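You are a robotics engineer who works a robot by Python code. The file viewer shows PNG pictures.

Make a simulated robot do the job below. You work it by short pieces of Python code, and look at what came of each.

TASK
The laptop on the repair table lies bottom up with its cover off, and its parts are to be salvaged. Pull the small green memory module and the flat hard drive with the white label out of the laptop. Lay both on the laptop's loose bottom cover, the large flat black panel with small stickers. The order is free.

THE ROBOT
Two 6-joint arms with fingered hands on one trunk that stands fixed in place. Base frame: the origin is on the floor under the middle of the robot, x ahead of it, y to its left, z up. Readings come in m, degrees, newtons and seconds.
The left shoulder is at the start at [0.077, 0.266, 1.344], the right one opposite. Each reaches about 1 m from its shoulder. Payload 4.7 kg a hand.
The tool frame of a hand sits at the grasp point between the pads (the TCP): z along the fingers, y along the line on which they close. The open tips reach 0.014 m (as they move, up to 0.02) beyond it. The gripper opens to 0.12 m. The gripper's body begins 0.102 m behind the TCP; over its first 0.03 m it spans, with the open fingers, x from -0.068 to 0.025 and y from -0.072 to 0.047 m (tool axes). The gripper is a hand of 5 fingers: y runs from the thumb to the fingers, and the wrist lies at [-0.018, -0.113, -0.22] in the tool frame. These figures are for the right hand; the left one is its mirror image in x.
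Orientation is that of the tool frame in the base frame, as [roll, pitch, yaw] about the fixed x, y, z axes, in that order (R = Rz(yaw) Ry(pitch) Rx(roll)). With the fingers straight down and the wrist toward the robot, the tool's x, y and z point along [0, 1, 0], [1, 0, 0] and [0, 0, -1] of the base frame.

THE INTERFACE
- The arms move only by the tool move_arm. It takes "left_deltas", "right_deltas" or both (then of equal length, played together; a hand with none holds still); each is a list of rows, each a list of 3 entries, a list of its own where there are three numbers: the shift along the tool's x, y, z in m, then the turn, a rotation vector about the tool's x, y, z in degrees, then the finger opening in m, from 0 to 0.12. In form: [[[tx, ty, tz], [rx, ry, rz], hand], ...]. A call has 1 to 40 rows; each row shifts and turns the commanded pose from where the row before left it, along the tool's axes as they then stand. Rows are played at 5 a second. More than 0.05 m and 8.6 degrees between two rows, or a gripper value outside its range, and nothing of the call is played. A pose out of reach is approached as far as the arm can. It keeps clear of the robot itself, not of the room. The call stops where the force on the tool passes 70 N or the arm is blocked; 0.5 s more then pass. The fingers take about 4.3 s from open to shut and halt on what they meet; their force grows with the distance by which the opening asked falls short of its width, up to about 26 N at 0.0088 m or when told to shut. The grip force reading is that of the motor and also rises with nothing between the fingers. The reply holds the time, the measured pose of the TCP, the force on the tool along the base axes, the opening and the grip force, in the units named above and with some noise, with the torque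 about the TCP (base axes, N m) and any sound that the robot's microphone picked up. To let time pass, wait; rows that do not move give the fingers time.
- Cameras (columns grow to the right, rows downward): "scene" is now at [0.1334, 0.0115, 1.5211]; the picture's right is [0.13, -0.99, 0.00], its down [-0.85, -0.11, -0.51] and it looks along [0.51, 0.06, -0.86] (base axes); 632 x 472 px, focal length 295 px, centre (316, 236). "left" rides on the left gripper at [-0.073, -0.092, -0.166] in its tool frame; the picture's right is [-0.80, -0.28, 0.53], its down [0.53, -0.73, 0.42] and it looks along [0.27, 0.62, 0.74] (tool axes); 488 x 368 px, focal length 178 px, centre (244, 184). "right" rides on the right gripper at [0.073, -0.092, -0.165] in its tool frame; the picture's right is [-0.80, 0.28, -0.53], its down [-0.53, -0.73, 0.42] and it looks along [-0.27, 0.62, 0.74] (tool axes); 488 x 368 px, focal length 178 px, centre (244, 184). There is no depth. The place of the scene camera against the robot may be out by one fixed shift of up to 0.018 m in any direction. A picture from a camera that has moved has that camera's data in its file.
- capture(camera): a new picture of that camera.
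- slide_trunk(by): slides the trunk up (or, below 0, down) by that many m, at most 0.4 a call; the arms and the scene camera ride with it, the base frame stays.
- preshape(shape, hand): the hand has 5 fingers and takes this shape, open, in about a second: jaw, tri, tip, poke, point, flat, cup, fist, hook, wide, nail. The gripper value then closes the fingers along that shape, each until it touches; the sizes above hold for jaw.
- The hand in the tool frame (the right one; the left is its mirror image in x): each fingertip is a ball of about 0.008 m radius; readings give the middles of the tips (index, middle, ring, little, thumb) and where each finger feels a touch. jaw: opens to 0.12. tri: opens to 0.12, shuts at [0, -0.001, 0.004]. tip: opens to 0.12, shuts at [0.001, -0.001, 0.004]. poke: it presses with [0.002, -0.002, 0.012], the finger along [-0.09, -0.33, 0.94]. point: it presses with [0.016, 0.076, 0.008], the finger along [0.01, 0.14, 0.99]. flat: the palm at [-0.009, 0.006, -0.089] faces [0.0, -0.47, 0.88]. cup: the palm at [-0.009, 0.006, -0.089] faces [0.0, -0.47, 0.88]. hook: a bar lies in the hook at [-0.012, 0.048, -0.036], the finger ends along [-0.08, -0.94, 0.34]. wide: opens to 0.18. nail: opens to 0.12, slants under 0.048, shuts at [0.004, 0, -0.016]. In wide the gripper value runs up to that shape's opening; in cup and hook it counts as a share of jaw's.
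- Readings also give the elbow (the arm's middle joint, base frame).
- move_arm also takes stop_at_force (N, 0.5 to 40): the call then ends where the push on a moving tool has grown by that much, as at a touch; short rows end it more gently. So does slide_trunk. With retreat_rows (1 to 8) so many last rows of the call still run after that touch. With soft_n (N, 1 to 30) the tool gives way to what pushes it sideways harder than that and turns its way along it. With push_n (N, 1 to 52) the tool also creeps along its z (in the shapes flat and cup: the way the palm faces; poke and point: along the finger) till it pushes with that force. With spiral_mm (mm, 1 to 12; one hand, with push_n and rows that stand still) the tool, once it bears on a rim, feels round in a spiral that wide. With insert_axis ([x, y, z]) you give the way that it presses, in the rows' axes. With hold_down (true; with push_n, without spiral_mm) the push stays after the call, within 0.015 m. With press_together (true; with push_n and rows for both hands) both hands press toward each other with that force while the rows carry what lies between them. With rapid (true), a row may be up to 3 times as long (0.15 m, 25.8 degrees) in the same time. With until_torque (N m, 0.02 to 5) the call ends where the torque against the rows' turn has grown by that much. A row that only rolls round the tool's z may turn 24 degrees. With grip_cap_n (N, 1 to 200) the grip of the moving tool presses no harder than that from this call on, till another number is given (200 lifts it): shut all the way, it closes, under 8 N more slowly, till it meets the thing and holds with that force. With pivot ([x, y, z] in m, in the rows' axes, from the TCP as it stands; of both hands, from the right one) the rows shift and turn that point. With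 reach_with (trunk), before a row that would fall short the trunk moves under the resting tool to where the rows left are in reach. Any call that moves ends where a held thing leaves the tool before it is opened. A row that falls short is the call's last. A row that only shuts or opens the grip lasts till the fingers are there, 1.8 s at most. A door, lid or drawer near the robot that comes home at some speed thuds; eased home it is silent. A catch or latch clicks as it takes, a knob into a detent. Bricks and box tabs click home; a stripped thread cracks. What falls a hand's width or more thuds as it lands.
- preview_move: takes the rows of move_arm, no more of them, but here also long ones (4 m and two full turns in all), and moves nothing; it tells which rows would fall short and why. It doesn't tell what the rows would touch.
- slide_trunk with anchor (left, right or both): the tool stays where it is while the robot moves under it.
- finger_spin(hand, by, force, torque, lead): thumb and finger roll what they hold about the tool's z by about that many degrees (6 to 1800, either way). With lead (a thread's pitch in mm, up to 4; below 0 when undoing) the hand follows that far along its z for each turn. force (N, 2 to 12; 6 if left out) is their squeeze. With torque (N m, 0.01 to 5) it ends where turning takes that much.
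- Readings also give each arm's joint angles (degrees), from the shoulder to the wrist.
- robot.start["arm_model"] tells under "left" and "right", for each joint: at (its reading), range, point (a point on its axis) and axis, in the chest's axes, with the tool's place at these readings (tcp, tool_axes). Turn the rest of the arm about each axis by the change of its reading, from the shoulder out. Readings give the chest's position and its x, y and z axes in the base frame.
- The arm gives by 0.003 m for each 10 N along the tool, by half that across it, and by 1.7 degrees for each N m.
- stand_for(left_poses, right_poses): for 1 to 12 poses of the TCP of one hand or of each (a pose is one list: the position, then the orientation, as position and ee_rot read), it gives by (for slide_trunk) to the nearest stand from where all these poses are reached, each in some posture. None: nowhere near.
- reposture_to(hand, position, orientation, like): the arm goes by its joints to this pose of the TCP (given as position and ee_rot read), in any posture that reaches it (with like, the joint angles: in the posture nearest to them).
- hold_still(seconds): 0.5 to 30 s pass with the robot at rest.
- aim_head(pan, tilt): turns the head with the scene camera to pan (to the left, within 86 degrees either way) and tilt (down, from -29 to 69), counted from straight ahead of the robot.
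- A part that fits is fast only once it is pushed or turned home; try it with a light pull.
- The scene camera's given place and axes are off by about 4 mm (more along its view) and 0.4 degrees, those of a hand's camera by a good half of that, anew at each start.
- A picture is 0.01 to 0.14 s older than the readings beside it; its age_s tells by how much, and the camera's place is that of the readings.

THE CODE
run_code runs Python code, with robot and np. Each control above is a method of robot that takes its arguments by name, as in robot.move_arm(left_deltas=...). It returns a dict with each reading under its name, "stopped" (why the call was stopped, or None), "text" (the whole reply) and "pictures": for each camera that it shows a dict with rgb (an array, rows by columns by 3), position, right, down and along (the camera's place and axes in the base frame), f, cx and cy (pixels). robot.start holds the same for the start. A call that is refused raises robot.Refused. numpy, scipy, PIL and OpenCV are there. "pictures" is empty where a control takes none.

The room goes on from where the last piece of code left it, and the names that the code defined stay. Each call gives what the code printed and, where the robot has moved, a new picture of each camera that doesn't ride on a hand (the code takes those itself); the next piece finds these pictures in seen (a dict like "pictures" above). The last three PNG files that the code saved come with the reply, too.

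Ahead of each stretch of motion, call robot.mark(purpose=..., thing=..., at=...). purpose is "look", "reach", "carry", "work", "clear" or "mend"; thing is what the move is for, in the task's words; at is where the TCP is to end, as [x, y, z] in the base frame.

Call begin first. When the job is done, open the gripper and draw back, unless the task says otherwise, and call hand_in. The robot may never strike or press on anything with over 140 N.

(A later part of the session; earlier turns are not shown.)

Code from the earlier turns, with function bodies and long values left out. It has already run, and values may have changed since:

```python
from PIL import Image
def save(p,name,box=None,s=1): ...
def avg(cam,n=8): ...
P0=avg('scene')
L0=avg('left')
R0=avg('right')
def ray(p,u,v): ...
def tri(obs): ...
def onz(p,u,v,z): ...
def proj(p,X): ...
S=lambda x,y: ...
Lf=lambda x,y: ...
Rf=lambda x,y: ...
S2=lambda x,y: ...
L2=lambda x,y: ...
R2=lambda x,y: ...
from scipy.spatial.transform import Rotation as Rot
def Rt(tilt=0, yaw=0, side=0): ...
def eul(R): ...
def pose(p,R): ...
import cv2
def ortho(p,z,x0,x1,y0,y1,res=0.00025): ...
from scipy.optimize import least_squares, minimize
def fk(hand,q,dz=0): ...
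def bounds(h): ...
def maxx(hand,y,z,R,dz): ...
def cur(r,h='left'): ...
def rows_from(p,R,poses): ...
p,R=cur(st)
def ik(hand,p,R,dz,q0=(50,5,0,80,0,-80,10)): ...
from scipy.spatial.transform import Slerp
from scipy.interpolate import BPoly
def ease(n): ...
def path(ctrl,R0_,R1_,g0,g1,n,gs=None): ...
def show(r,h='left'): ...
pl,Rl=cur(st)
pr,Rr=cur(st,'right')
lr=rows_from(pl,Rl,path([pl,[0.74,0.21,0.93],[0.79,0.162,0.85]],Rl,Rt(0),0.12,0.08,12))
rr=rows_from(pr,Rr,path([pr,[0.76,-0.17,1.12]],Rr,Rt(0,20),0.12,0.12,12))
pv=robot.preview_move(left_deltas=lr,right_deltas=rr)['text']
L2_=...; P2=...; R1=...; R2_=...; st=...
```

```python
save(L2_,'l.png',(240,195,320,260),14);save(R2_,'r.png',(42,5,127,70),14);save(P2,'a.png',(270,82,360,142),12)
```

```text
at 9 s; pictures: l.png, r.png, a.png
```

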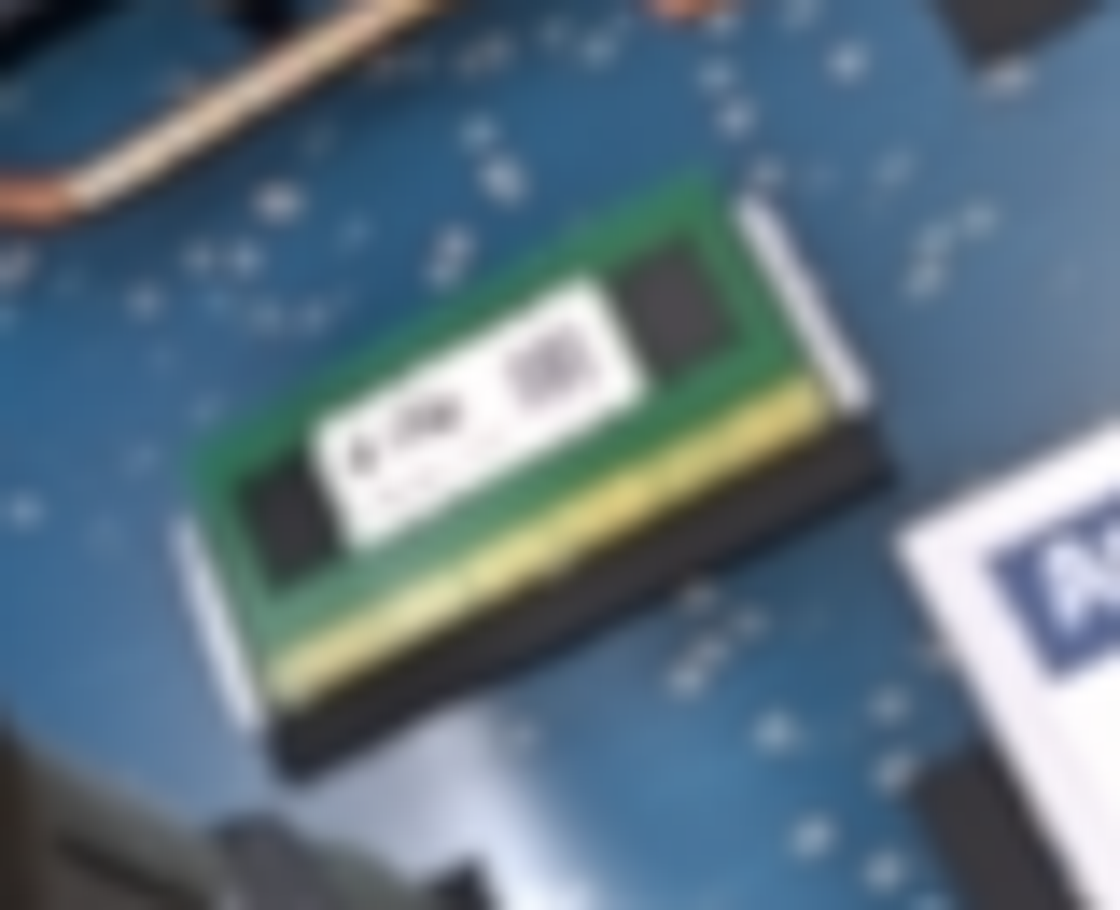

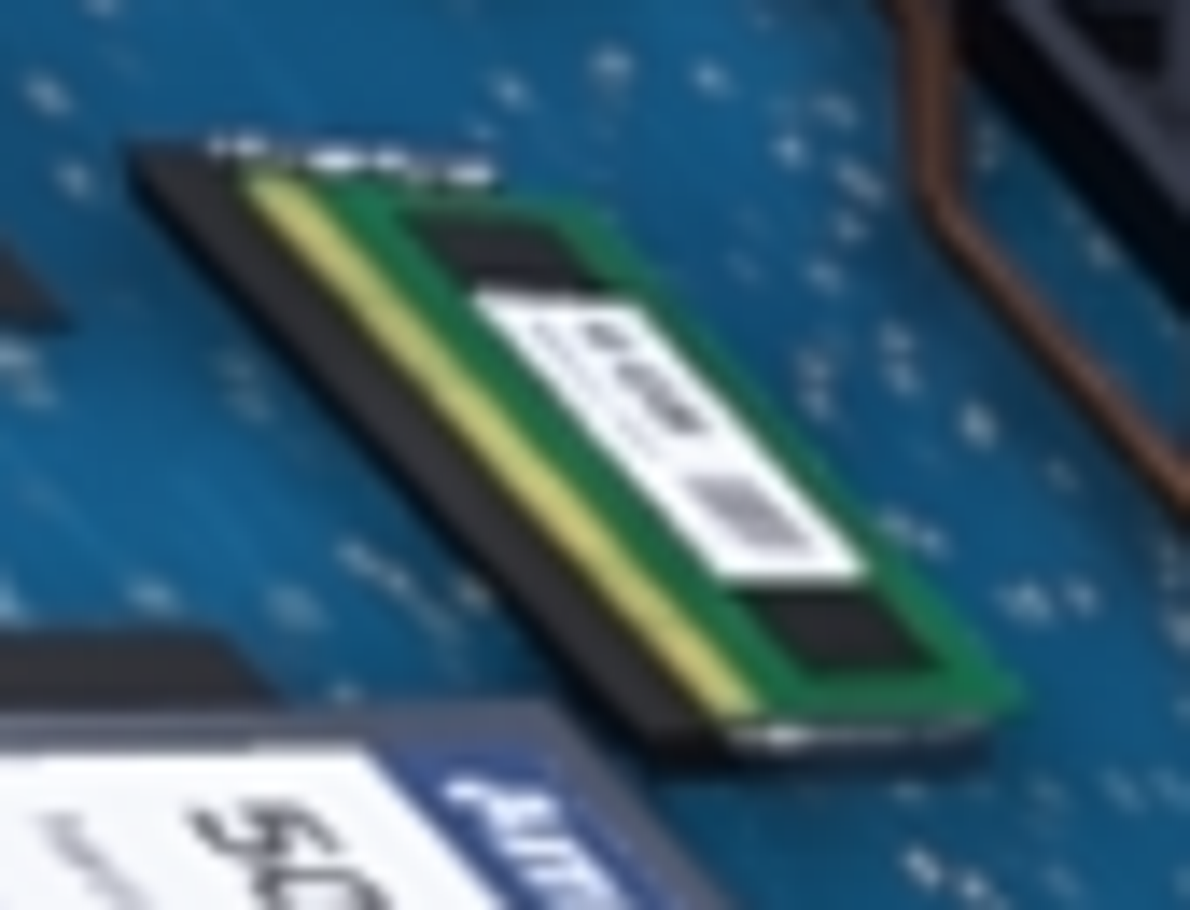

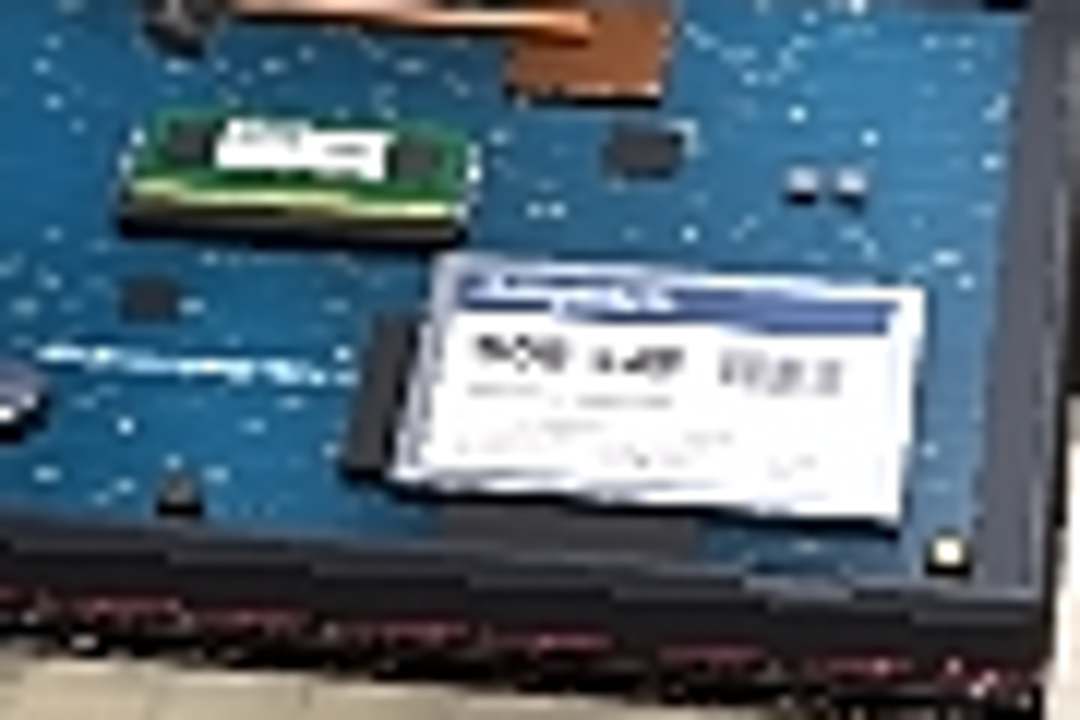

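```python
save(L2_,'l2.png',(290,180,488,335),6);save(R2_,'r2.png',(0,40,150,175),8);save(R1,'r1.png',(40,80,220,240),6)
```

```text
at 9 s; pictures: l2.png, r2.png, r1.png
```

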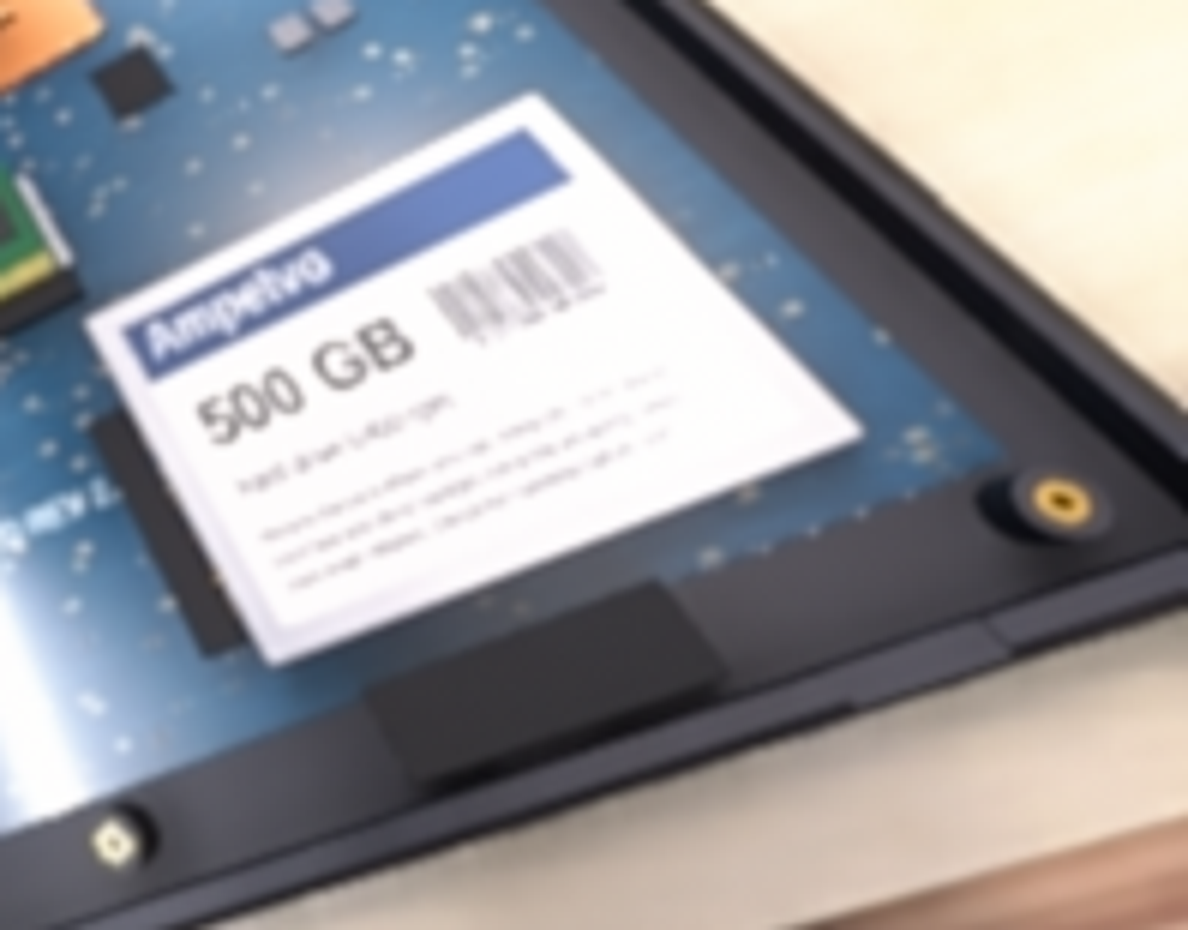

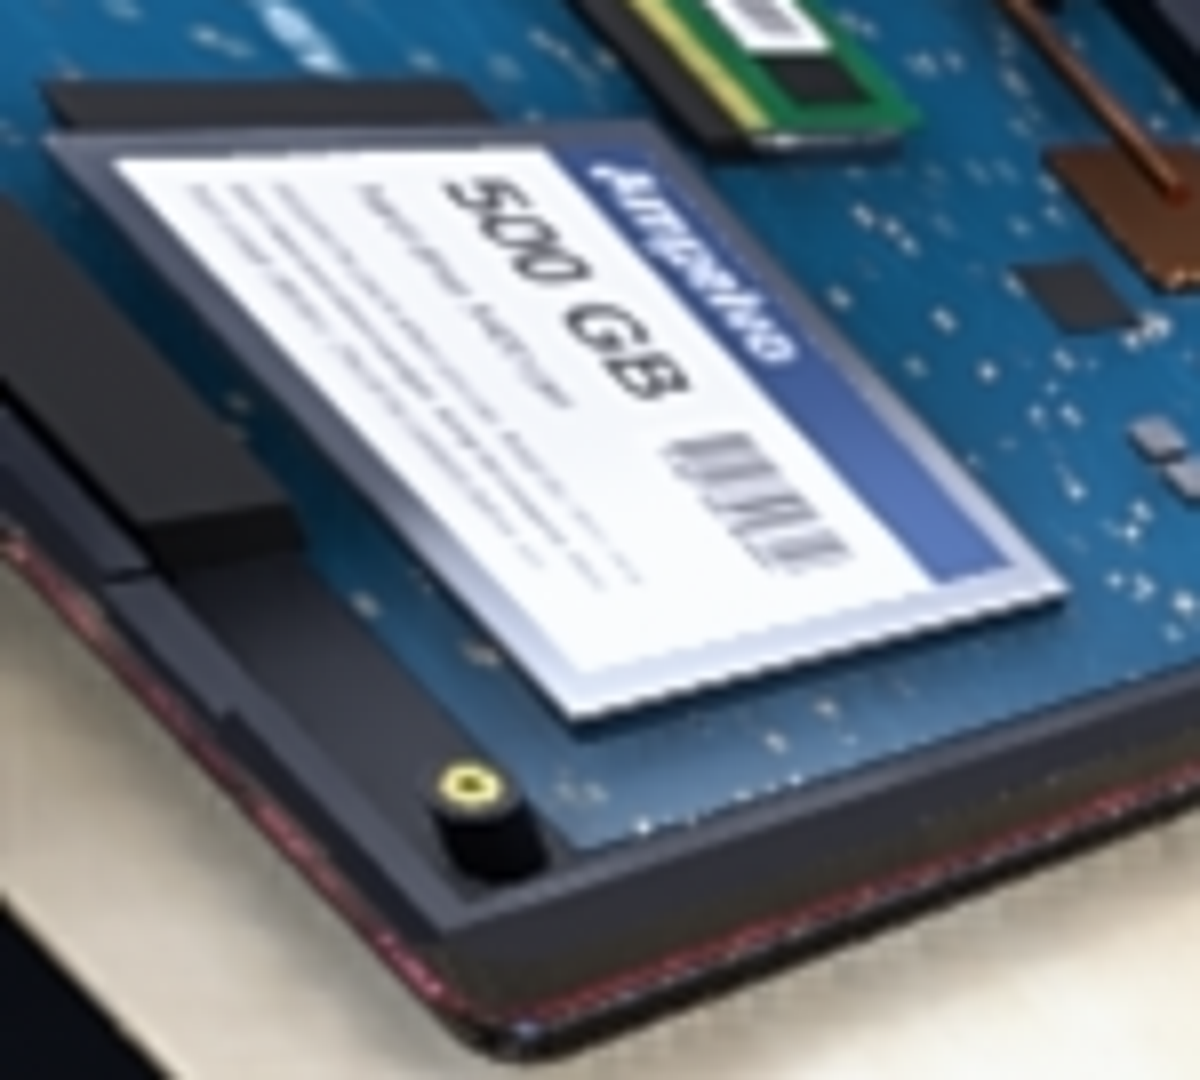

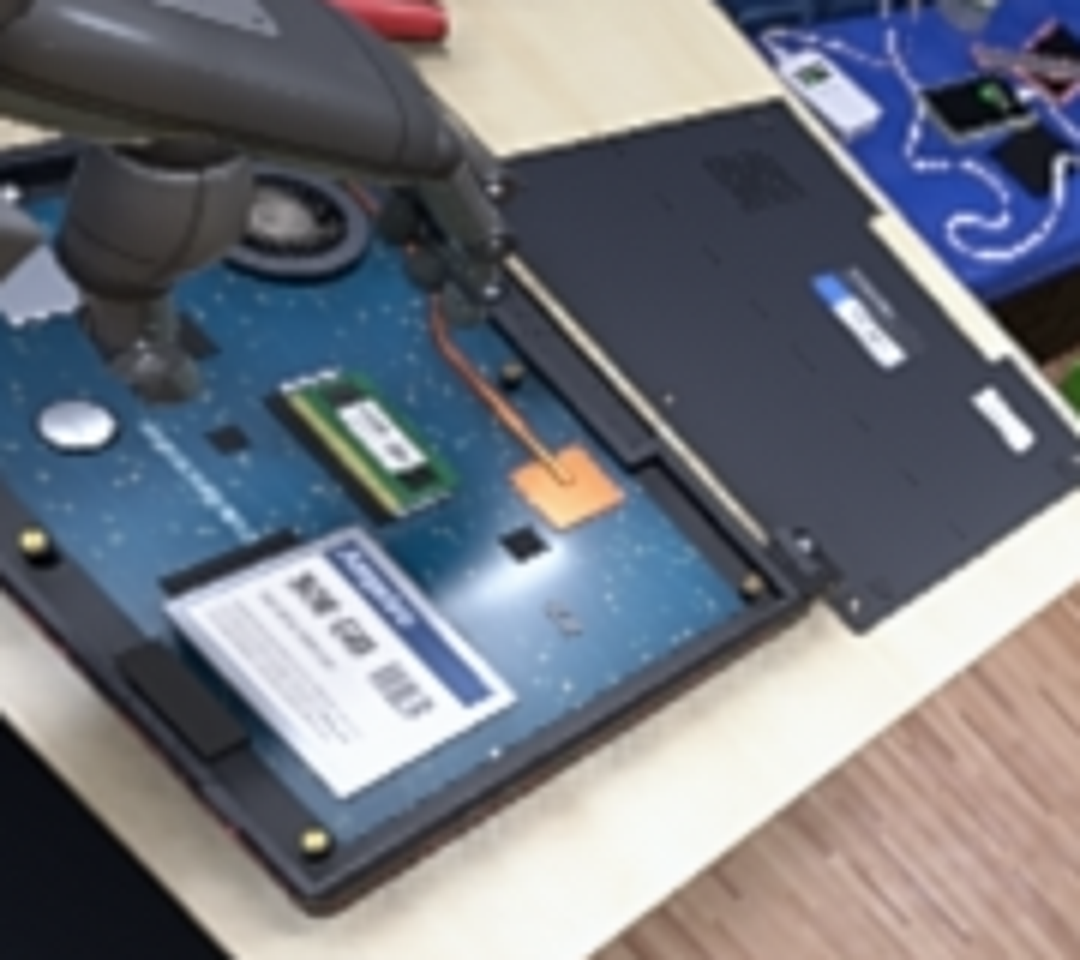

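```python
la=lambda x,y:(L2_,240+x/14,195+y/14);ra=lambda x,y:(R2_,42+x/14,5+y/14)
lb=lambda x,y:(L2_,290+x/6,180+y/6);rb=lambda x,y:(R2_,x/8,40+y/8);r1=lambda x,y:(R1,40+x/6,80+y/6)
lc=lambda x,y:(L2_,x/2.5,y/2.5);rc=lambda x,y:(R2_,x/2.5,y/2.5)
obs={
'hdd FL':[lb(82,319),rb(652,120),r1(358,526),Lf(402,338),Rf(412,391)],
'hdd FR':[lb(536,90),rb(1072,590),r1(519,696),Lf(708,143),Rf(724,545)],
'hdd NR':[lb(866,432),rb(570,721),r1(341,798),Lf(920,250),Rf(572,738)],
'hdd NL':[lb(273,668),rb(44,136),r1(162,604),Lf(556,463),Rf(229,574)],
'screw nr':[lb(1062,500),rb(469,783),r1(315,840),Lf(1028,236),Rf(571,799)],
'screw nm':[lb(116,843),r1(33,541),Lf(466,555),Rf(18,548)],
'screw fr':[lc(830,334),rc(499,248),r1(751,582),Rf(936,314)],
'chip':[lb(132,82),rb(1077,296),r1(525,545),Lf(414,217),Rf(632,348)],
'ramchipR':[la(675,305),ra(836,628),Lf(319,308),Rf(461,300)],
'lab FL':[la(310,428),ra(632,303)],'lab FR':[la(588,274),ra(872,578)],'lab NR':[la(648,390),ra(725,582)],'lab NL':[la(358,552),ra(466,290)],
'ram FL':[la(182,455),ra(590,198)],'ram FR':[la(706,163),ra(1035,705)],'gold NR':[la(832,410),ra(718,718)],'gold NL':[la(285,710),ra(240,178)],
'sock NL':[la(285,775),ra(130,148)],'sock NR':[la(893,470),ra(660,750)],
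'clipR far':[la(745,200),ra(985,722)],'clipR near':[la(858,405),ra(730,738)],'clipL far':[la(178,520),ra(495,172)],'clipL near':[la(252,728),ra(212,145)],
'dot1':[la(278,202),ra(709,76)],'dot2':[la(846,62),rb(945,318)],'dot2b':[la(846,62),ra(975,423)],'dot3':[la(502,180),ra(975,423)],'dot4':[lb(711,555),rb(365,603)],'dot5':[lb(748,494),rb(482,652)],'dot6':[lb(791,308),rb(826,708)],'dot7':[lb(881,334),rb(794,780)],
'spk FR':[lb(657,576),rb(288,502),r1(247,736)],'spk NR':[lb(733,669),rb(140,525),r1(210,755)],'spk FL':[lb(360,692),r1(153,640)],
'pcb NR':[lb(1015,455),rb(578,848)],
'conn NL':[lb(203,657),rb(42,84)],'conn FL':[lb(88,427),rb(460,82)],
'rim notch':[lb(1012,655),rb(102,583)],'rim notch in':[lb(980,622),rb(160,570)],
'cover nr':[lc(863,291),rc(558,311),r1(861,634),R2(368,363)],'cover fr':[lc(726,179),rc(681,252),R2(420,285)],
'cover screw':[lc(661,412),r1(669,399),Lf(151,194),Rf(711,93)],'sticker':[lc(686,238),rc(623,216),r1(1003,419),R2(384,278)],
'table fr':[lc(764,144),rc(708,287),R2(440,297)],
}
for k,o in obs.items(): print(k,tri(o)[0],np.array(tri(o)[1]))
```

```text
hdd FL [0.7735 0.1235 0.7767] [0.0021 0.0008 0.0007 0.0012 0.0015]
hdd FR [0.7742 0.0246 0.7768] [0.0014 0.0014 0.002  0.0017 0.0019]
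hdd NR [0.7047 0.0247 0.776 ] [0.0016 0.0016 0.0013 0.001  0.0012]
hdd NL [0.705  0.1235 0.7759] [0.0022 0.0009 0.0019 0.0016 0.0016]
screw nr [0.6894 0.0143 0.7824] [0.0015 0.0011 0.0009 0.0011 0.0006]
screw nm [0.6895 0.1615 0.7824] [0.0023 0.0016 0.0008 0.0008]
screw fr [0.8833 0.0149 0.7851] [0.0022 0.0014 0.002  0.0013]
chip [0.8204 0.087  0.7711] [0.002  0.0012 0.0014 0.0013 0.0021]
ramchipR [0.8046 0.1324 0.7762] [0.0023 0.0016 0.0009 0.0028]
lab FL [0.8101 0.1711 0.779 ] [0.0013 0.0013]
lab FR [0.8104 0.1366 0.7781] [0.0012 0.0012]
lab NR [0.7966 0.1364 0.7777] [0.0011 0.0011]
lab NL [0.7957 0.1712 0.7789] [0.0011 0.0011]
ram FL [0.8154 0.1865 0.7782] [0.0011 0.0011]
ram FR [0.8153 0.1204 0.7776] [0.0008 0.0008]
gold NR [0.7865 0.1213 0.7762] [0.0012 0.0012]
gold NL [0.7854 0.1853 0.7775] [0.0008 0.0008]
sock NL [0.779  0.1878 0.7776] [0.0013 0.0013]
sock NR [0.7795 0.119  0.7751] [0.0007 0.0007]
clipR far [0.8095 0.1188 0.7773] [0.0011 0.0011]
clipR near [0.7858 0.1189 0.7762] [0.0011 0.0011]
clipL far [0.8091 0.1898 0.7775] [0.0012 0.0012]
clipL near [0.7855 0.1896 0.7774] [0.0007 0.0007]
dot1 [0.8132 0.1546 0.8115] [0.0047 0.0047]
dot2 [0.8185 0.1058 0.753 ] [0.0109 0.0109]
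dot2b [0.7967 0.1003 0.8199] [0.0005 0.0005]
dot3 [0.8189 0.1369 0.7932] [0.0008 0.0008]
dot4 [0.6971 0.0516 0.7703] [0.0011 0.0011]
dot5 [0.7032 0.0412 0.7701] [0.0007 0.0007]
dot6 [0.7273 0.017  0.7747] [0.0028 0.0028]
dot7 [0.7188 0.0097 0.7716] [0.0021 0.0021]
spk FR [0.6968 0.0618 0.7788] [0.0017 0.0015 0.0015]
spk NR [0.6839 0.0614 0.7792] [0.0014 0.002  0.0018]
spk FL [0.6965 0.1097 0.7836] [0.0013 0.0013]
pcb NR [0.6957 0.0095 0.7707] [0.0008 0.0008]
conn NL [0.7094 0.132  0.7757] [0.0012 0.0012]
conn FL [0.7533 0.1315 0.7764] [0.001 0.001]
rim notch [0.6755 0.0358 0.7981] [0.003 0.003]
rim notch in [0.6797 0.0359 0.7985] [0.0026 0.0026]
cover nr [ 0.9251 -0.0293  0.7529] [0.0027 0.0015 0.0018 0.002 ]
cover fr [ 1.1365 -0.0299  0.7599] [0.0044 0.0014 0.004 ]
cover screw [0.9313 0.1316 0.7567] [0.0029 0.0024 0.0027 0.0023]
sticker [1.0997 0.0334 0.7573] [0.0039 0.0014 0.002  0.0028]
table fr [ 1.148  -0.0768  0.754 ] [0.0028 0.0012 0.0039]
at 9 s; pictures: none, as the robot has not moved
```

```python
use=[k for k in obs if k not in('dot1','dot2','dot2b','dot3','dot6','dot7','spk FL','rim notch','rim notch in')]
pics=[(L0,0),(L2_,0),(R0,1),(R1,1),(R2_,1)]
def adj(p,c):
    M=np.array([p['right'],p['down'],p['along']]).T
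    M2=M@Rot.from_rotvec(c[3:]).as_matrix();q=dict(p)
    q['position']=p['position']+M@c[:3];q['right'],q['down'],q['along']=M2.T;return q
X0=np.array([tri(obs[k])[0] for k in use])
sig=np.r_[[0.002]*3,[np.radians(.25)]*3];sig2=np.r_[[0.0007]*3,[np.radians(.1)]*3]
def cams(v): return {id(p):adj(p,v[6*c:6*c+6]*sig+v[12+6*i:18+6*i]*sig2) for i,(p,c) in enumerate(pics)}
def res(v):
    C=cams(v);X=v[42:].reshape(-1,3);r=list(v[:42])
    for k,x in zip(use,X):
        for p,u,w in obs[k]:
            a,b=proj(C[id(p)],x);r+=[(a-u)/.4,(b-w)/.4]
    return np.array(r)
sol=least_squares(res,np.r_[np.zeros(42),X0.ravel()],loss='soft_l1',x_scale=np.r_[np.ones(42),np.full(X0.size,1e-3)])
CL,CR=sol.x[:6]*sig,sol.x[6:12]*sig
print(CL,CR,np.sqrt(np.mean(sol.fun[42:]**2))*.4,sol.x[12:42].round(1))
for k,x in zip(use,sol.x[42:].reshape(-1,3)):print(k,x)
C=cams(sol.x)
Image.fromarray(np.hstack([ortho(C[id(L2_)],0.7705,0.66,0.90,-0.02,0.22,0.0004),ortho(C[id(R2_)],0.7705,0.66,0.90,-0.02,0.22,0.0004)])).save('r.png')
for z in np.arange(0.767,0.775,0.001):
    a=ortho(C[id(L2_)],z,0.785,0.86,0.02,0.075,0.0005)[...,0].astype(float);b=ortho(C[id(R2_)],z,0.785,0.86,0.02,0.075,0.0005)[...,0].astype(float)
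    a-=cv2.GaussianBlur(a,(0,0),8);b-=cv2.GaussianBlur(b,(0,0),8);print(round(z,3),np.corrcoef(a.ravel(),b.ravel())[0,1].round(3))
```

```text
[-0.0006  0.0008 -0.0005 -0.0004 -0.     -0.001 ] [ 0.0008  0.0005  0.0008 -0.0062  0.0005  0.001 ] 0.18797243281434656 [ 0.2 -0.1 -0.   0.  -0.  -0.1 -0.3  0.3 -0.1 -0.1  0.   0.1  0.1 -0.1 -0.2 -0.4  0.2  0.4 -0.2  0.2 -0.  -0.4 -0.1  0.   0.2 -0.1  0.4  0.4 -0.1
 -0.4]
hdd FL [0.7744 0.1229 0.7736]
hdd FR [0.7744 0.023  0.7738]
hdd NR [0.7047 0.0234 0.7733]
hdd NL [0.705  0.1226 0.7734]
screw nr [0.6893 0.0133 0.7804]
screw nm [0.6892 0.1611 0.7796]
screw fr [0.8845 0.0129 0.7814]
chip [0.8214 0.0859 0.7678]
ramchipR [0.8054 0.1319 0.7733]
lab FL [0.8129 0.174  0.7736]
lab FR [0.813  0.1386 0.7731]
lab NR [0.7989 0.1383 0.7728]
lab NL [0.7982 0.174  0.7736]
ram FL [0.8186 0.1899 0.7724]
ram FR [0.8179 0.122  0.7727]
gold NR [0.7884 0.1228 0.7716]
gold NL [0.7879 0.1885 0.7721]
sock NL [0.7812 0.1909 0.7724]
sock NR [0.7813 0.1204 0.7704]
clipR far [0.812  0.1203 0.7725]
clipR near [0.7878 0.1203 0.7716]
clipL far [0.8121 0.1933 0.7719]
clipL near [0.788  0.1928 0.7718]
dot4 [0.6974 0.0517 0.7672]
dot5 [0.7034 0.041  0.767 ]
spk FR [0.697  0.0614 0.7752]
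spk NR [0.6836 0.061  0.7758]
pcb NR [0.6959 0.0091 0.7679]
conn NL [0.7099 0.1334 0.772 ]
conn FL [0.7547 0.1331 0.772 ]
cover nr [ 0.9255 -0.0316  0.7496]
cover fr [ 1.1385 -0.0321  0.756 ]
cover screw [0.9334 0.1307 0.7523]
sticker [1.1016 0.0308 0.7533]
table fr [ 1.1519 -0.0802  0.7497]
0.767 0.561
0.768 0.528
0.769 0.443
0.77 0.36
0.771 0.283
0.772 0.201
0.773 0.118
0.774 0.048
0.775 0.003
at 9 s; pictures: r.png
```

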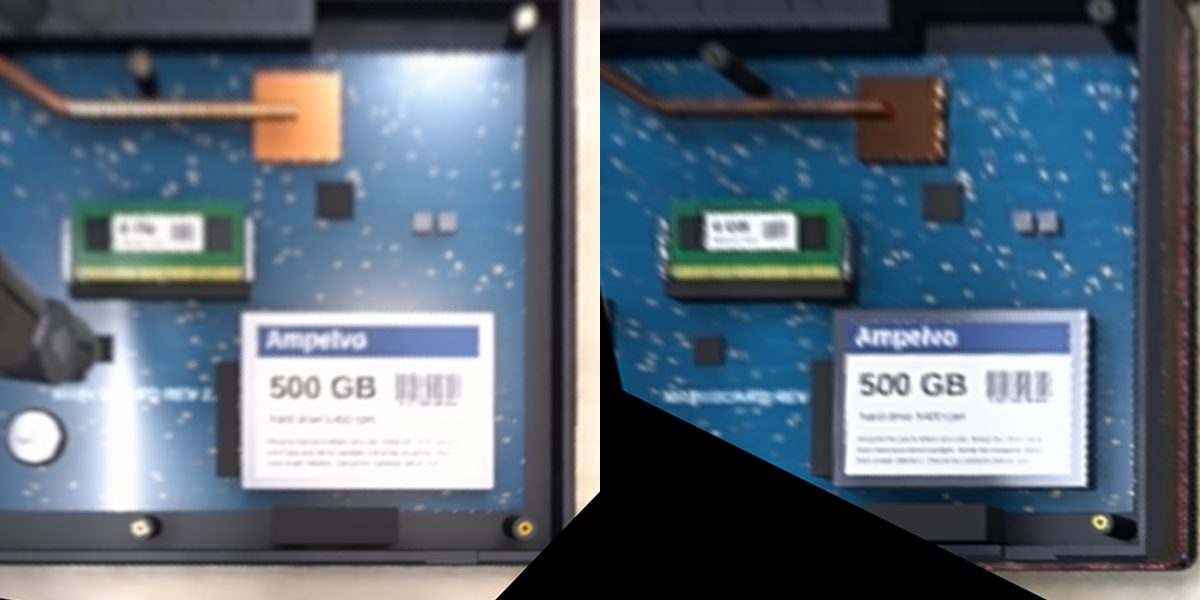

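```python
robot.mark(purpose='reach',thing='small green memory module',at=[0.803,0.159,0.795])
st=robot.preshape(shape='nail',hand='left');show(st)
cp,cR=np.array([0.79,0.162,0.85]),Rt(0)
def go(poses,**kw):
    global st,cp,cR
    st=robot.move_arm(left_deltas=rows_from(cp,cR,poses),**kw)
    if st['stopped'] or 'push_n' in kw or 'soft_n' in kw: cp,cR=cur(st)
    else: cp,cR=np.array(poses[-1][0],float),poses[-1][1]
    show(st);return st
def look(n=4):
    global Lc,Rc
    Lc=adj(avg('left',n),CL);Rc=adj(avg('right',n),CR)
def zoom(p,X,name,w=50,h=38,s=10):
    u,v=proj(p,X);u,v=int(u),int(v);save(p,name,(u-w,v-h,u+w,v+h),s);print(name,'origin',u-w,v-h,'scale',s)
go(path([cp,[0.803,0.159,0.83],[0.803,0.159,0.795]],cR,Rt(0),min(0.12,st['left_gripper_width']),0.04,12))
look();zoom(Lc,[0.803,0.156,0.785],'l.png');zoom(Rc,[0.803,0.156,0.775],'r.png')
```

```text
stopped: None
clock: 9.6
left_position: [0.7908, 0.1624, 0.8507]
left_ee_rot: [-179.9, 0.1, 90.0]
left_ft_force: [-0.2, -0.3, 0.4]
left_torque: [0.03, -0.02, -0.03]
left_gripper_width: 0.1107
left_grip_force: 0.1
left_shape: nail
left_fingertips: [[-0.0009, 0.0647, 0.0037], [0.0111, -0.0055, -0.0498], [0.0314, -0.0081, -0.0634], [0.0431, -0.012, -0.0676], [0.0001, -0.0687, 0.0018]]
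left_joint angles: [56.9, 8.1, 0.0, 88.4, 5.2, -106.2, 15.0]
left_elbow: [0.4597, 0.2605, 0.8404]
trunk travel left (down, up): [-0.52, 0.42]
chest position: [0.0046, 0.0002, 1.0435]
stopped: None
clock: 13.5
left_position: [0.8031, 0.159, 0.7968]
left_ee_rot: [-179.9, 0.2, 90.0]
left_ft_force: [-0.2, -0.6, -0.5]
left_torque: [0.03, 0.03, 0.01]
left_gripper_width: 0.0393
left_grip_force: 0.0
left_shape: nail
left_fingertips: [[-0.0011, 0.0255, -0.0158], [0.0111, -0.0045, -0.0572], [0.0302, -0.0089, -0.0658], [0.0434, -0.0098, -0.0739], [-0.0009, -0.0298, -0.0166]]
left_joint angles: [53.2, 6.2, 0.0, 84.9, 3.1, -99.2, 13.9]
left_elbow: [0.4392, 0.2544, 0.8108]
left joints allow a turn about the tool's z of: [100.0, -70.0]
trunk travel left (down, up): [-0.52, 0.42]
chest position: [0.0046, 0.0002, 1.0435]
l.png origin 203 183 scale 10
r.png origin 38 -4 scale 10
at 13 s; pictures: scene, l.png, r.png
```

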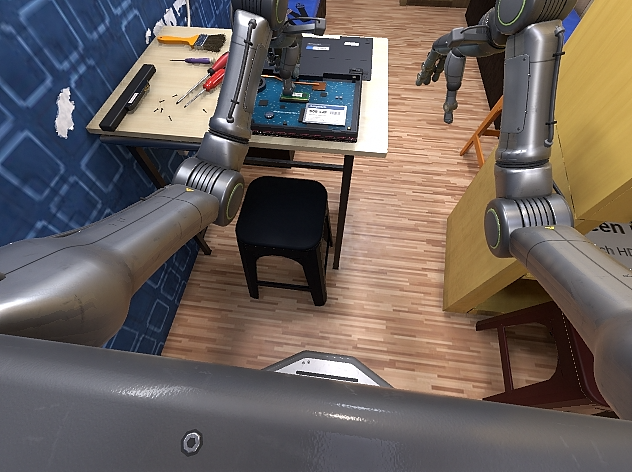

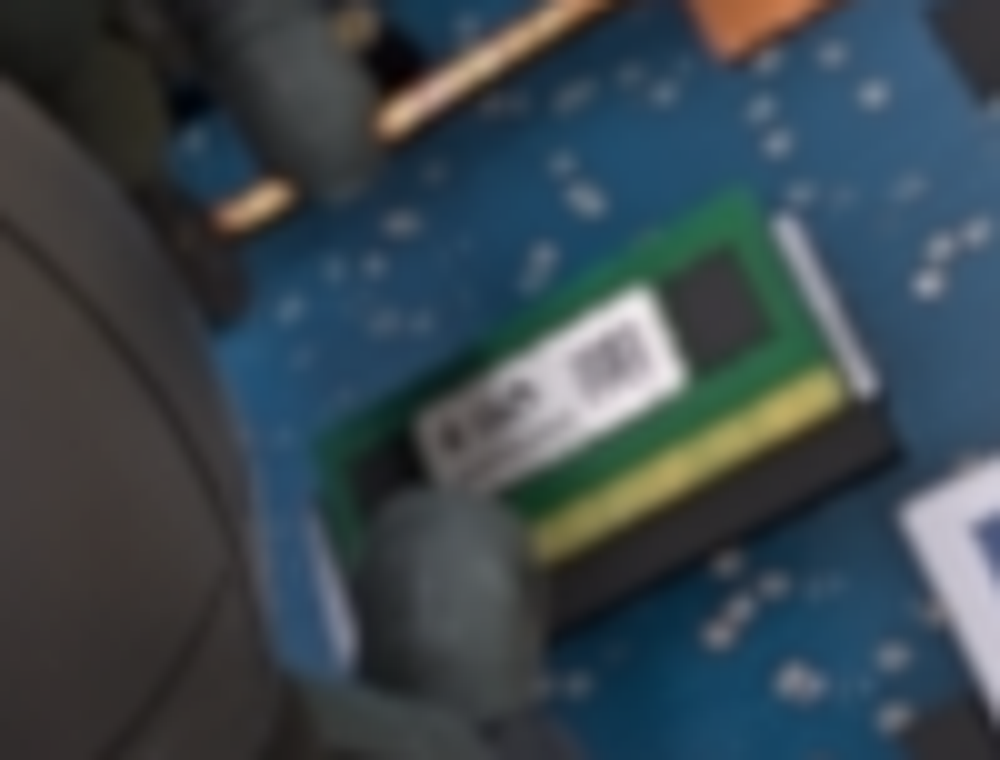

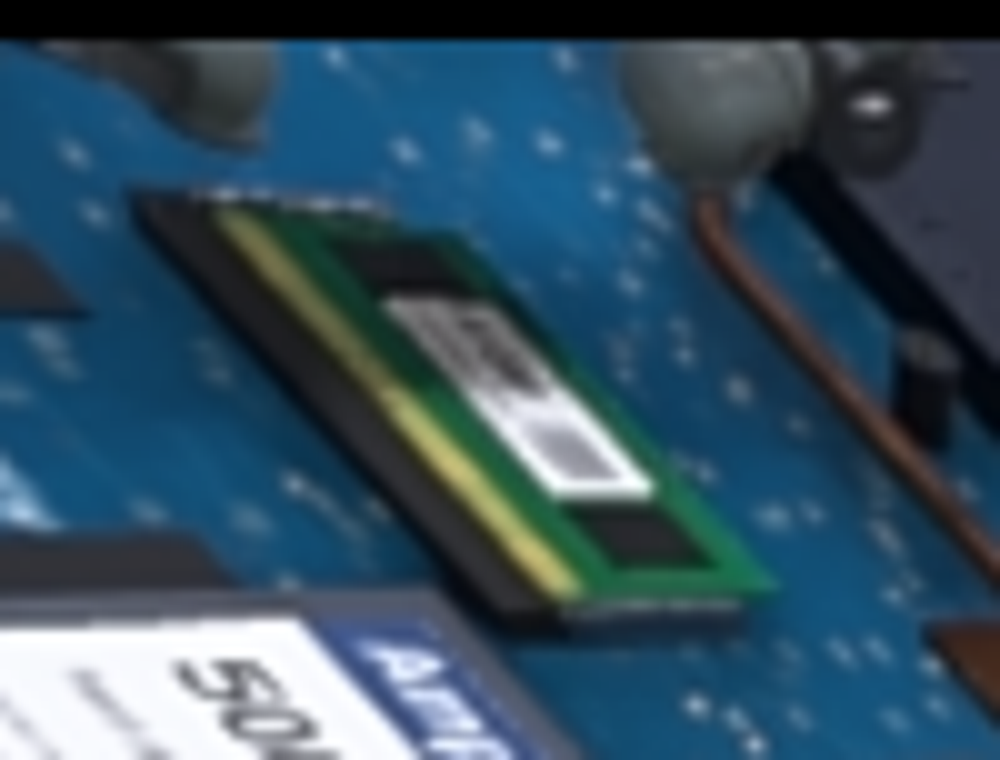

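```python
from PIL import ImageDraw
def tips(r):
    p,R=cur(r);return np.array(r['left_fingertips'])@R.T+p
def zoom(p,X,name,w=50,h=38,s=10,marks=True):
    u,v=proj(p,X);u,v=int(u),int(v);save(p,name,(u-w,v-h,u+w,v+h),s);print(name,'origin',u-w,v-h,'scale',s)
    if marks:
        im=Image.open(name);d=ImageDraw.Draw(im)
        for t in tips(st)[[0,1,4]]:
            a,b=proj(p,t);a=(a-u+w)*s;b=(b-v+h)*s;d.ellipse([a-3,b-3,a+3,b+3],fill='red')
        im.save(name)
robot.mark(purpose='reach',thing='small green memory module',at=[0.805,0.157,0.760])
go([([0.805,0.157,z],Rt(0),0.04) for z in (0.785,0.775,0.770,0.767,0.765,0.7635,0.762,0.7605,0.759,0.7575,0.756)],stop_at_force=3)
print(tips(st))
look();zoom(Lc,[0.803,0.156,0.775],'l.png');zoom(Rc,[0.803,0.156,0.775],'r.png')
```

```text
stopped: stopped in row 8 (left hand): the force on the tool changed by as much as was asked; the commanded pose now lies on the row's line, as far along as the tool got
clock: 16.1
left_position: [0.8055, 0.1563, 0.7669]
left_ee_rot: [-179.7, 0.1, 89.9]
left_ft_force: [0.4, -0.7, 0.9]
left_torque: [-0.01, 0.03, -0.02]
left_gripper_width: 0.0401
left_grip_force: 0.1
left_shape: nail
left_fingertips: [[-0.002, 0.0277, -0.0151], [0.0107, -0.004, -0.0558], [0.0301, -0.0081, -0.0654], [0.0427, -0.0089, -0.0726], [-0.0013, -0.029, -0.0172]]
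left_touch: [-, -, -, -, [0.0019, -0.0221, -0.0068]]
left_joint angles: [51.0, 5.2, 0.0, 83.3, 1.9, -95.5, 13.4]
left_elbow: [0.4309, 0.2509, 0.7971]
left joints allow a turn about the tool's z of: [100.0, -100.0]
trunk travel left (down, up): [-0.52, 0.42]
chest position: [0.0045, 0.0002, 1.0434]
stopped in row 8 (left hand): the force on the tool changed by as much as was asked; the commanded pose now lies on the row's line, as far along as the tool got
[[0.8333 0.1543 0.7819]
 [0.8018 0.1671 0.8227]
 [0.7978 0.1865 0.8323]
 [0.7971 0.1991 0.8395]
 [0.7766 0.1551 0.7843]]
l.png origin 193 181 scale 10
r.png origin 38 -4 scale 10
at 16 s; pictures: scene, l.png, r.png
```

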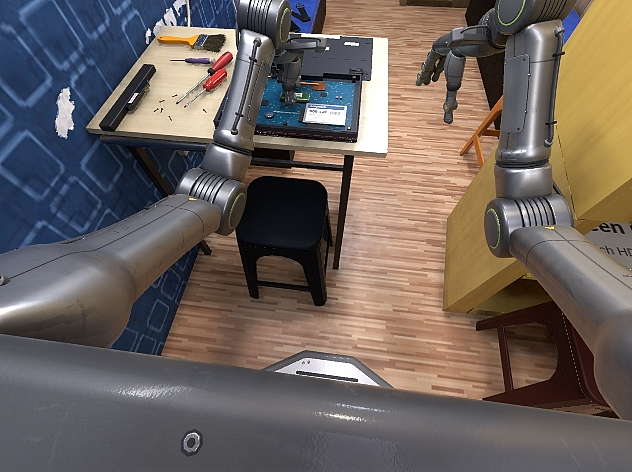

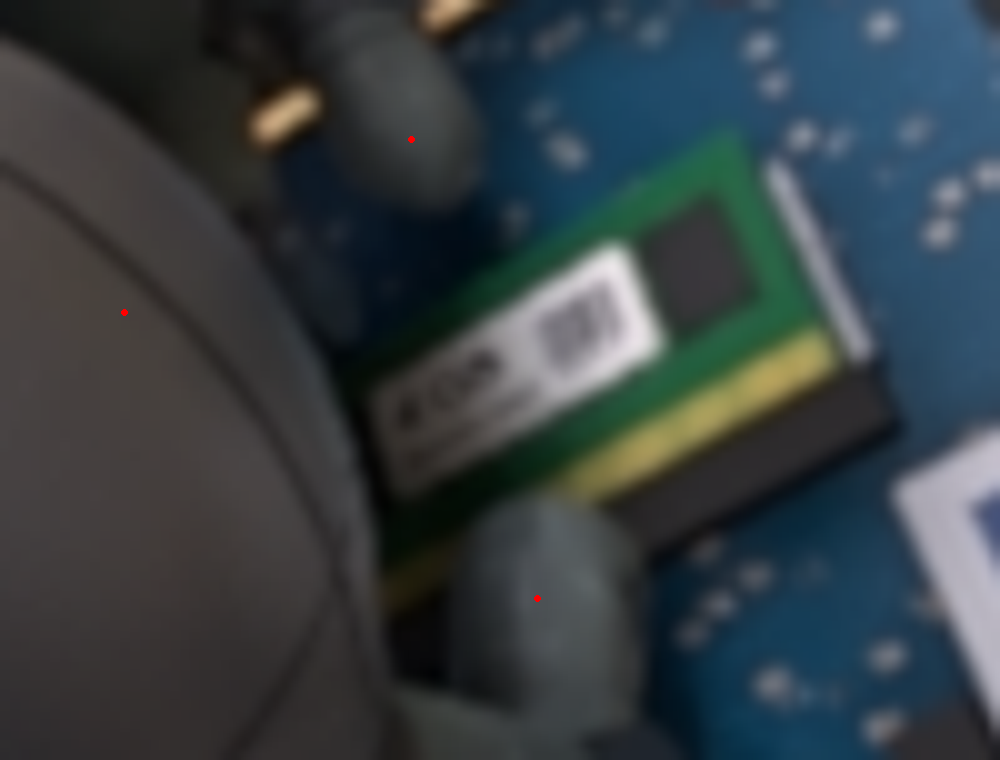

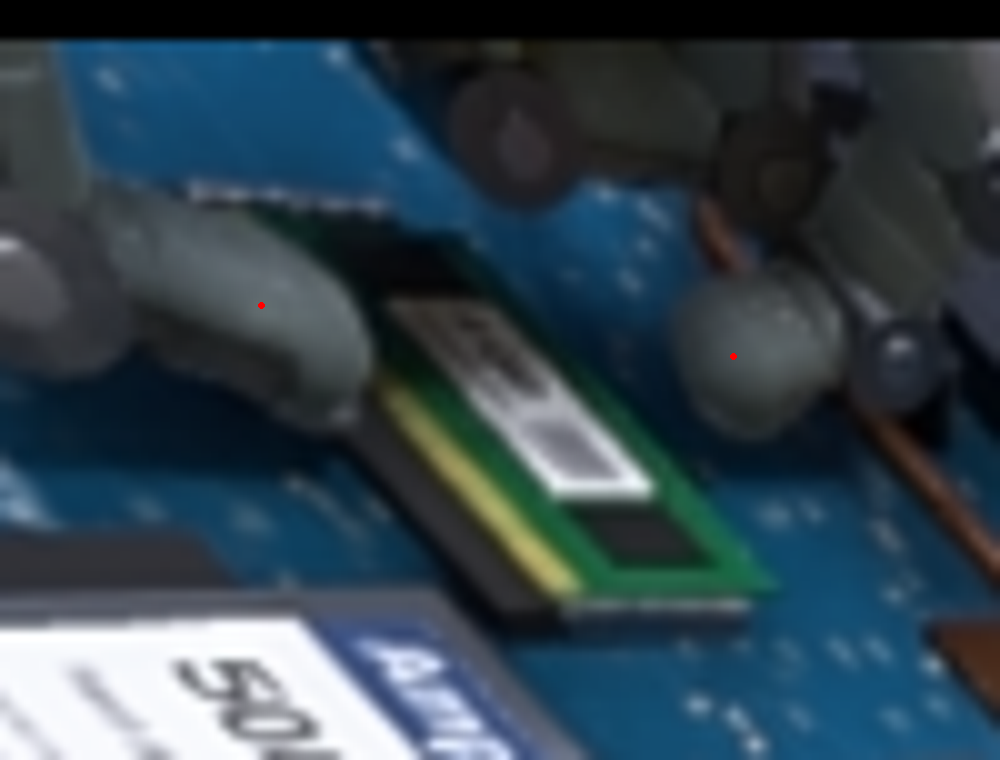

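```python
robot.mark(purpose='reach',thing='small green memory module',at=[0.805,0.157,0.765])
p0,_=cur(st);cp,cR=p0,Rt(0)
q=p0+[0,0,-0.0007]
go([(q,Rt(-2),0.04),(q,Rt(-2),0.04),(q,Rt(-2),0.0),(q,Rt(-2),0.0),(q,Rt(-2),0.0)],push_n=3,grip_cap_n=5)
print(tips(st))
look();zoom(Lc,[0.803,0.156,0.775],'l.png');zoom(Rc,[0.803,0.156,0.775],'r.png')
```

```text
stopped: None
clock: 19.1
left_position: [0.8067, 0.1566, 0.7656]
left_ee_rot: [-178.0, -0.1, 90.0]
left_ft_force: [-0.8, 1.5, 3.9]
left_mean force: [0.02, 0.48, 2.96]
left_torque: [0.04, 0.08, -0.02]
left_gripper_width: 0.0231
left_grip_force: 5.3
left_shape: nail
left_fingertips: [[-0.0034, 0.0161, -0.0137], [0.0104, -0.0026, -0.0679], [0.0299, -0.007, -0.0761], [0.0442, -0.0066, -0.0824], [-0.0024, -0.0257, -0.0169]]
left_touch: [[0.0008, 0.0103, -0.008], -, -, -, [0.0025, -0.0183, -0.0071]]
left_joint angles: [52.1, 5.4, 0.0, 81.3, 2.4, -96.5, 13.4]
left_elbow: [0.4387, 0.2511, 0.8054]
left joints allow a turn about the tool's z of: [90.0, -90.0]
trunk travel left (down, up): [-0.52, 0.42]
chest position: [0.0058, -0.0, 1.0431]
[[0.8233 0.1532 0.7787]
 [0.8065 0.1669 0.8336]
 [0.8024 0.1864 0.842 ]
 [0.803  0.2007 0.8483]
 [0.7816 0.1542 0.7834]]
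l.png origin 194 182 scale 10
r.png origin 38 -4 scale 10
at 19 s; pictures: scene, l.png, r.png
```

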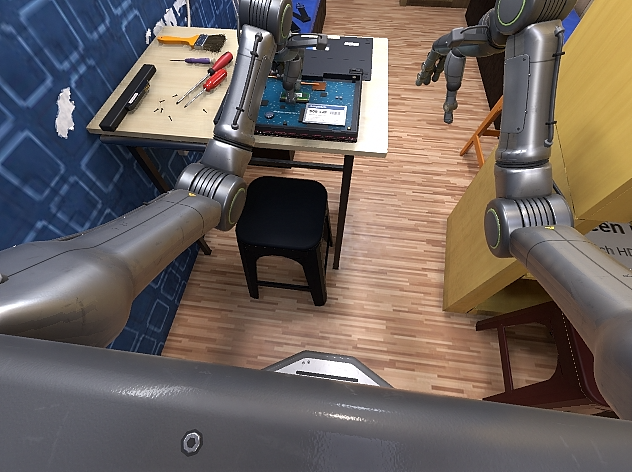

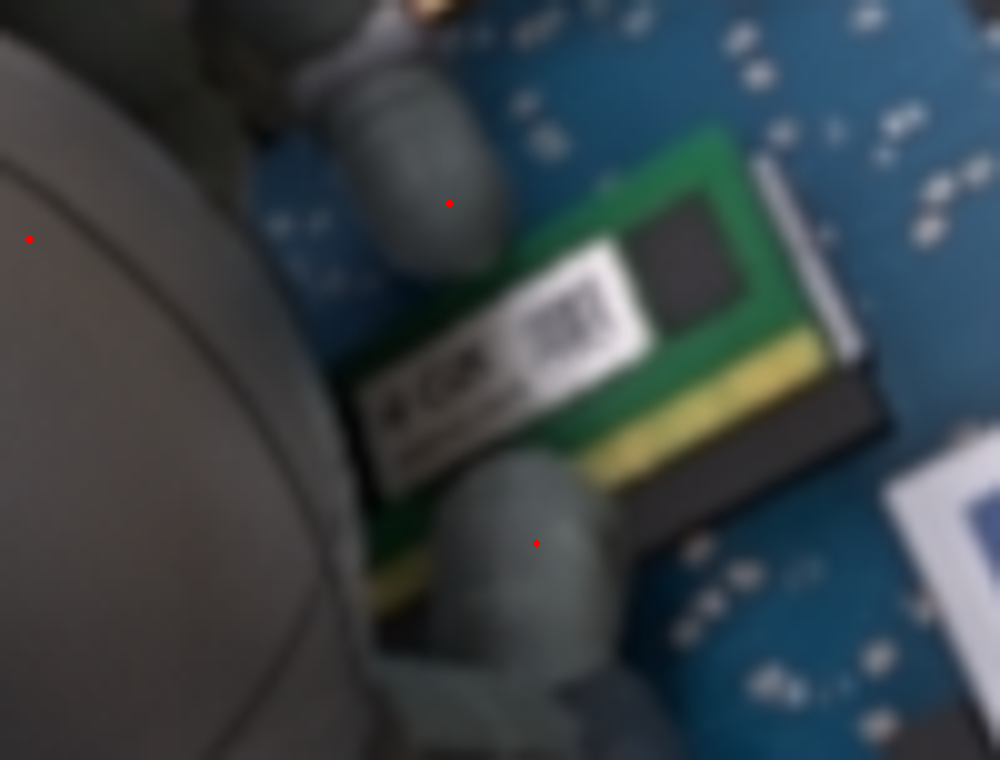

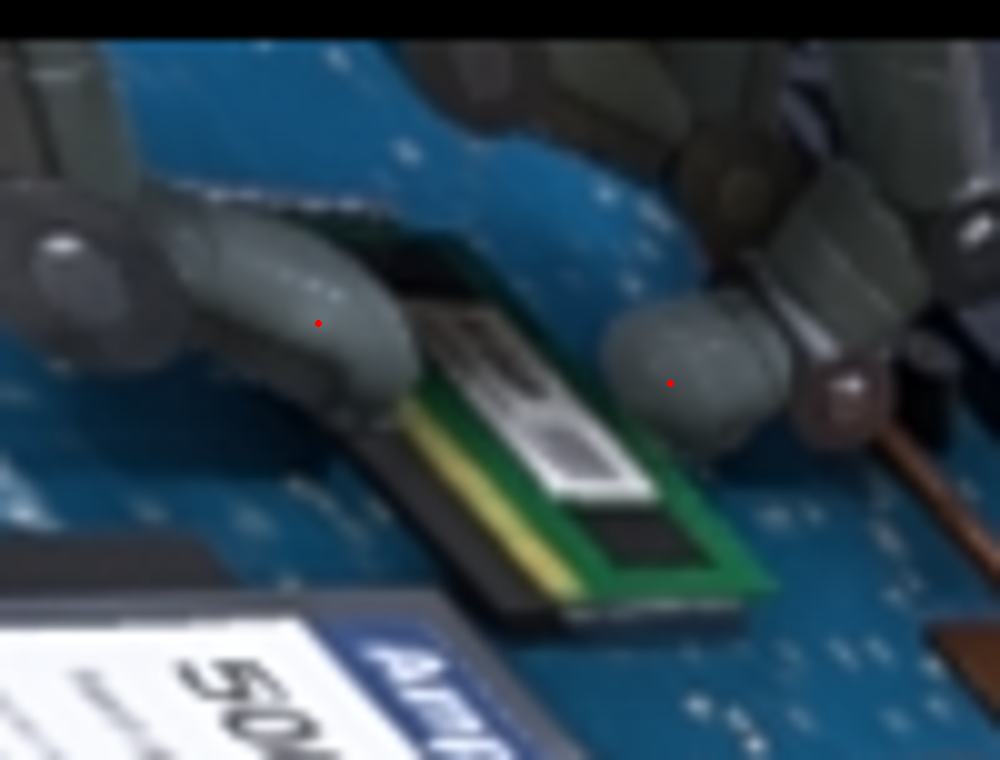

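```python
p0,_=cur(st);cp,cR=p0,Rt(-2)
robot.mark(purpose='work',thing='small green memory module',at=[float(v) for v in p0+[0.005,0,0]])
go([(p0+[d,0,0],Rt(-2),0.0) for d in (0.001,0.0023,0.0037,0.005)],stop_at_force=8)
print(tips(st))
look();zoom(Lc,[0.803,0.156,0.775],'l.png');zoom(Rc,[0.803,0.156,0.775],'r.png')
```

```text
stopped: None
clock: 20.2
left_position: [0.8086, 0.1574, 0.7649]
left_ee_rot: [-178.0, -0.2, 89.9]
left_ft_force: [-6.4, 0.2, 4.0]
left_torque: [-0.01, 0.07, 0.0]
left_gripper_width: 0.0229
left_grip_force: 5.5
left_shape: nail
left_fingertips: [[-0.0027, 0.016, -0.0143], [0.0104, -0.0026, -0.0679], [0.0299, -0.007, -0.0761], [0.0442, -0.0066, -0.0824], [-0.0024, -0.0257, -0.0169]]
left_touch: [[0.001, 0.0099, -0.0065], -, -, -, [0.0021, -0.0196, -0.0067]]
left_joint angles: [52.6, 5.5, 0.0, 80.2, 2.7, -96.0, 13.5]
left_elbow: [0.437, 0.2497, 0.8091]
left joints allow a turn about the tool's z of: [90.0, -90.0]
trunk travel left (down, up): [-0.52, 0.42]
chest position: [0.0034, -0.0003, 1.0428]
[[0.8251 0.1546 0.7786]
 [0.8084 0.1676 0.8329]
 [0.8043 0.187  0.8413]
 [0.805  0.2013 0.8476]
 [0.7835 0.155  0.7827]]
l.png origin 194 185 scale 10
r.png origin 38 -2 scale 10
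at 20 s; pictures: scene, l.png, r.png
```

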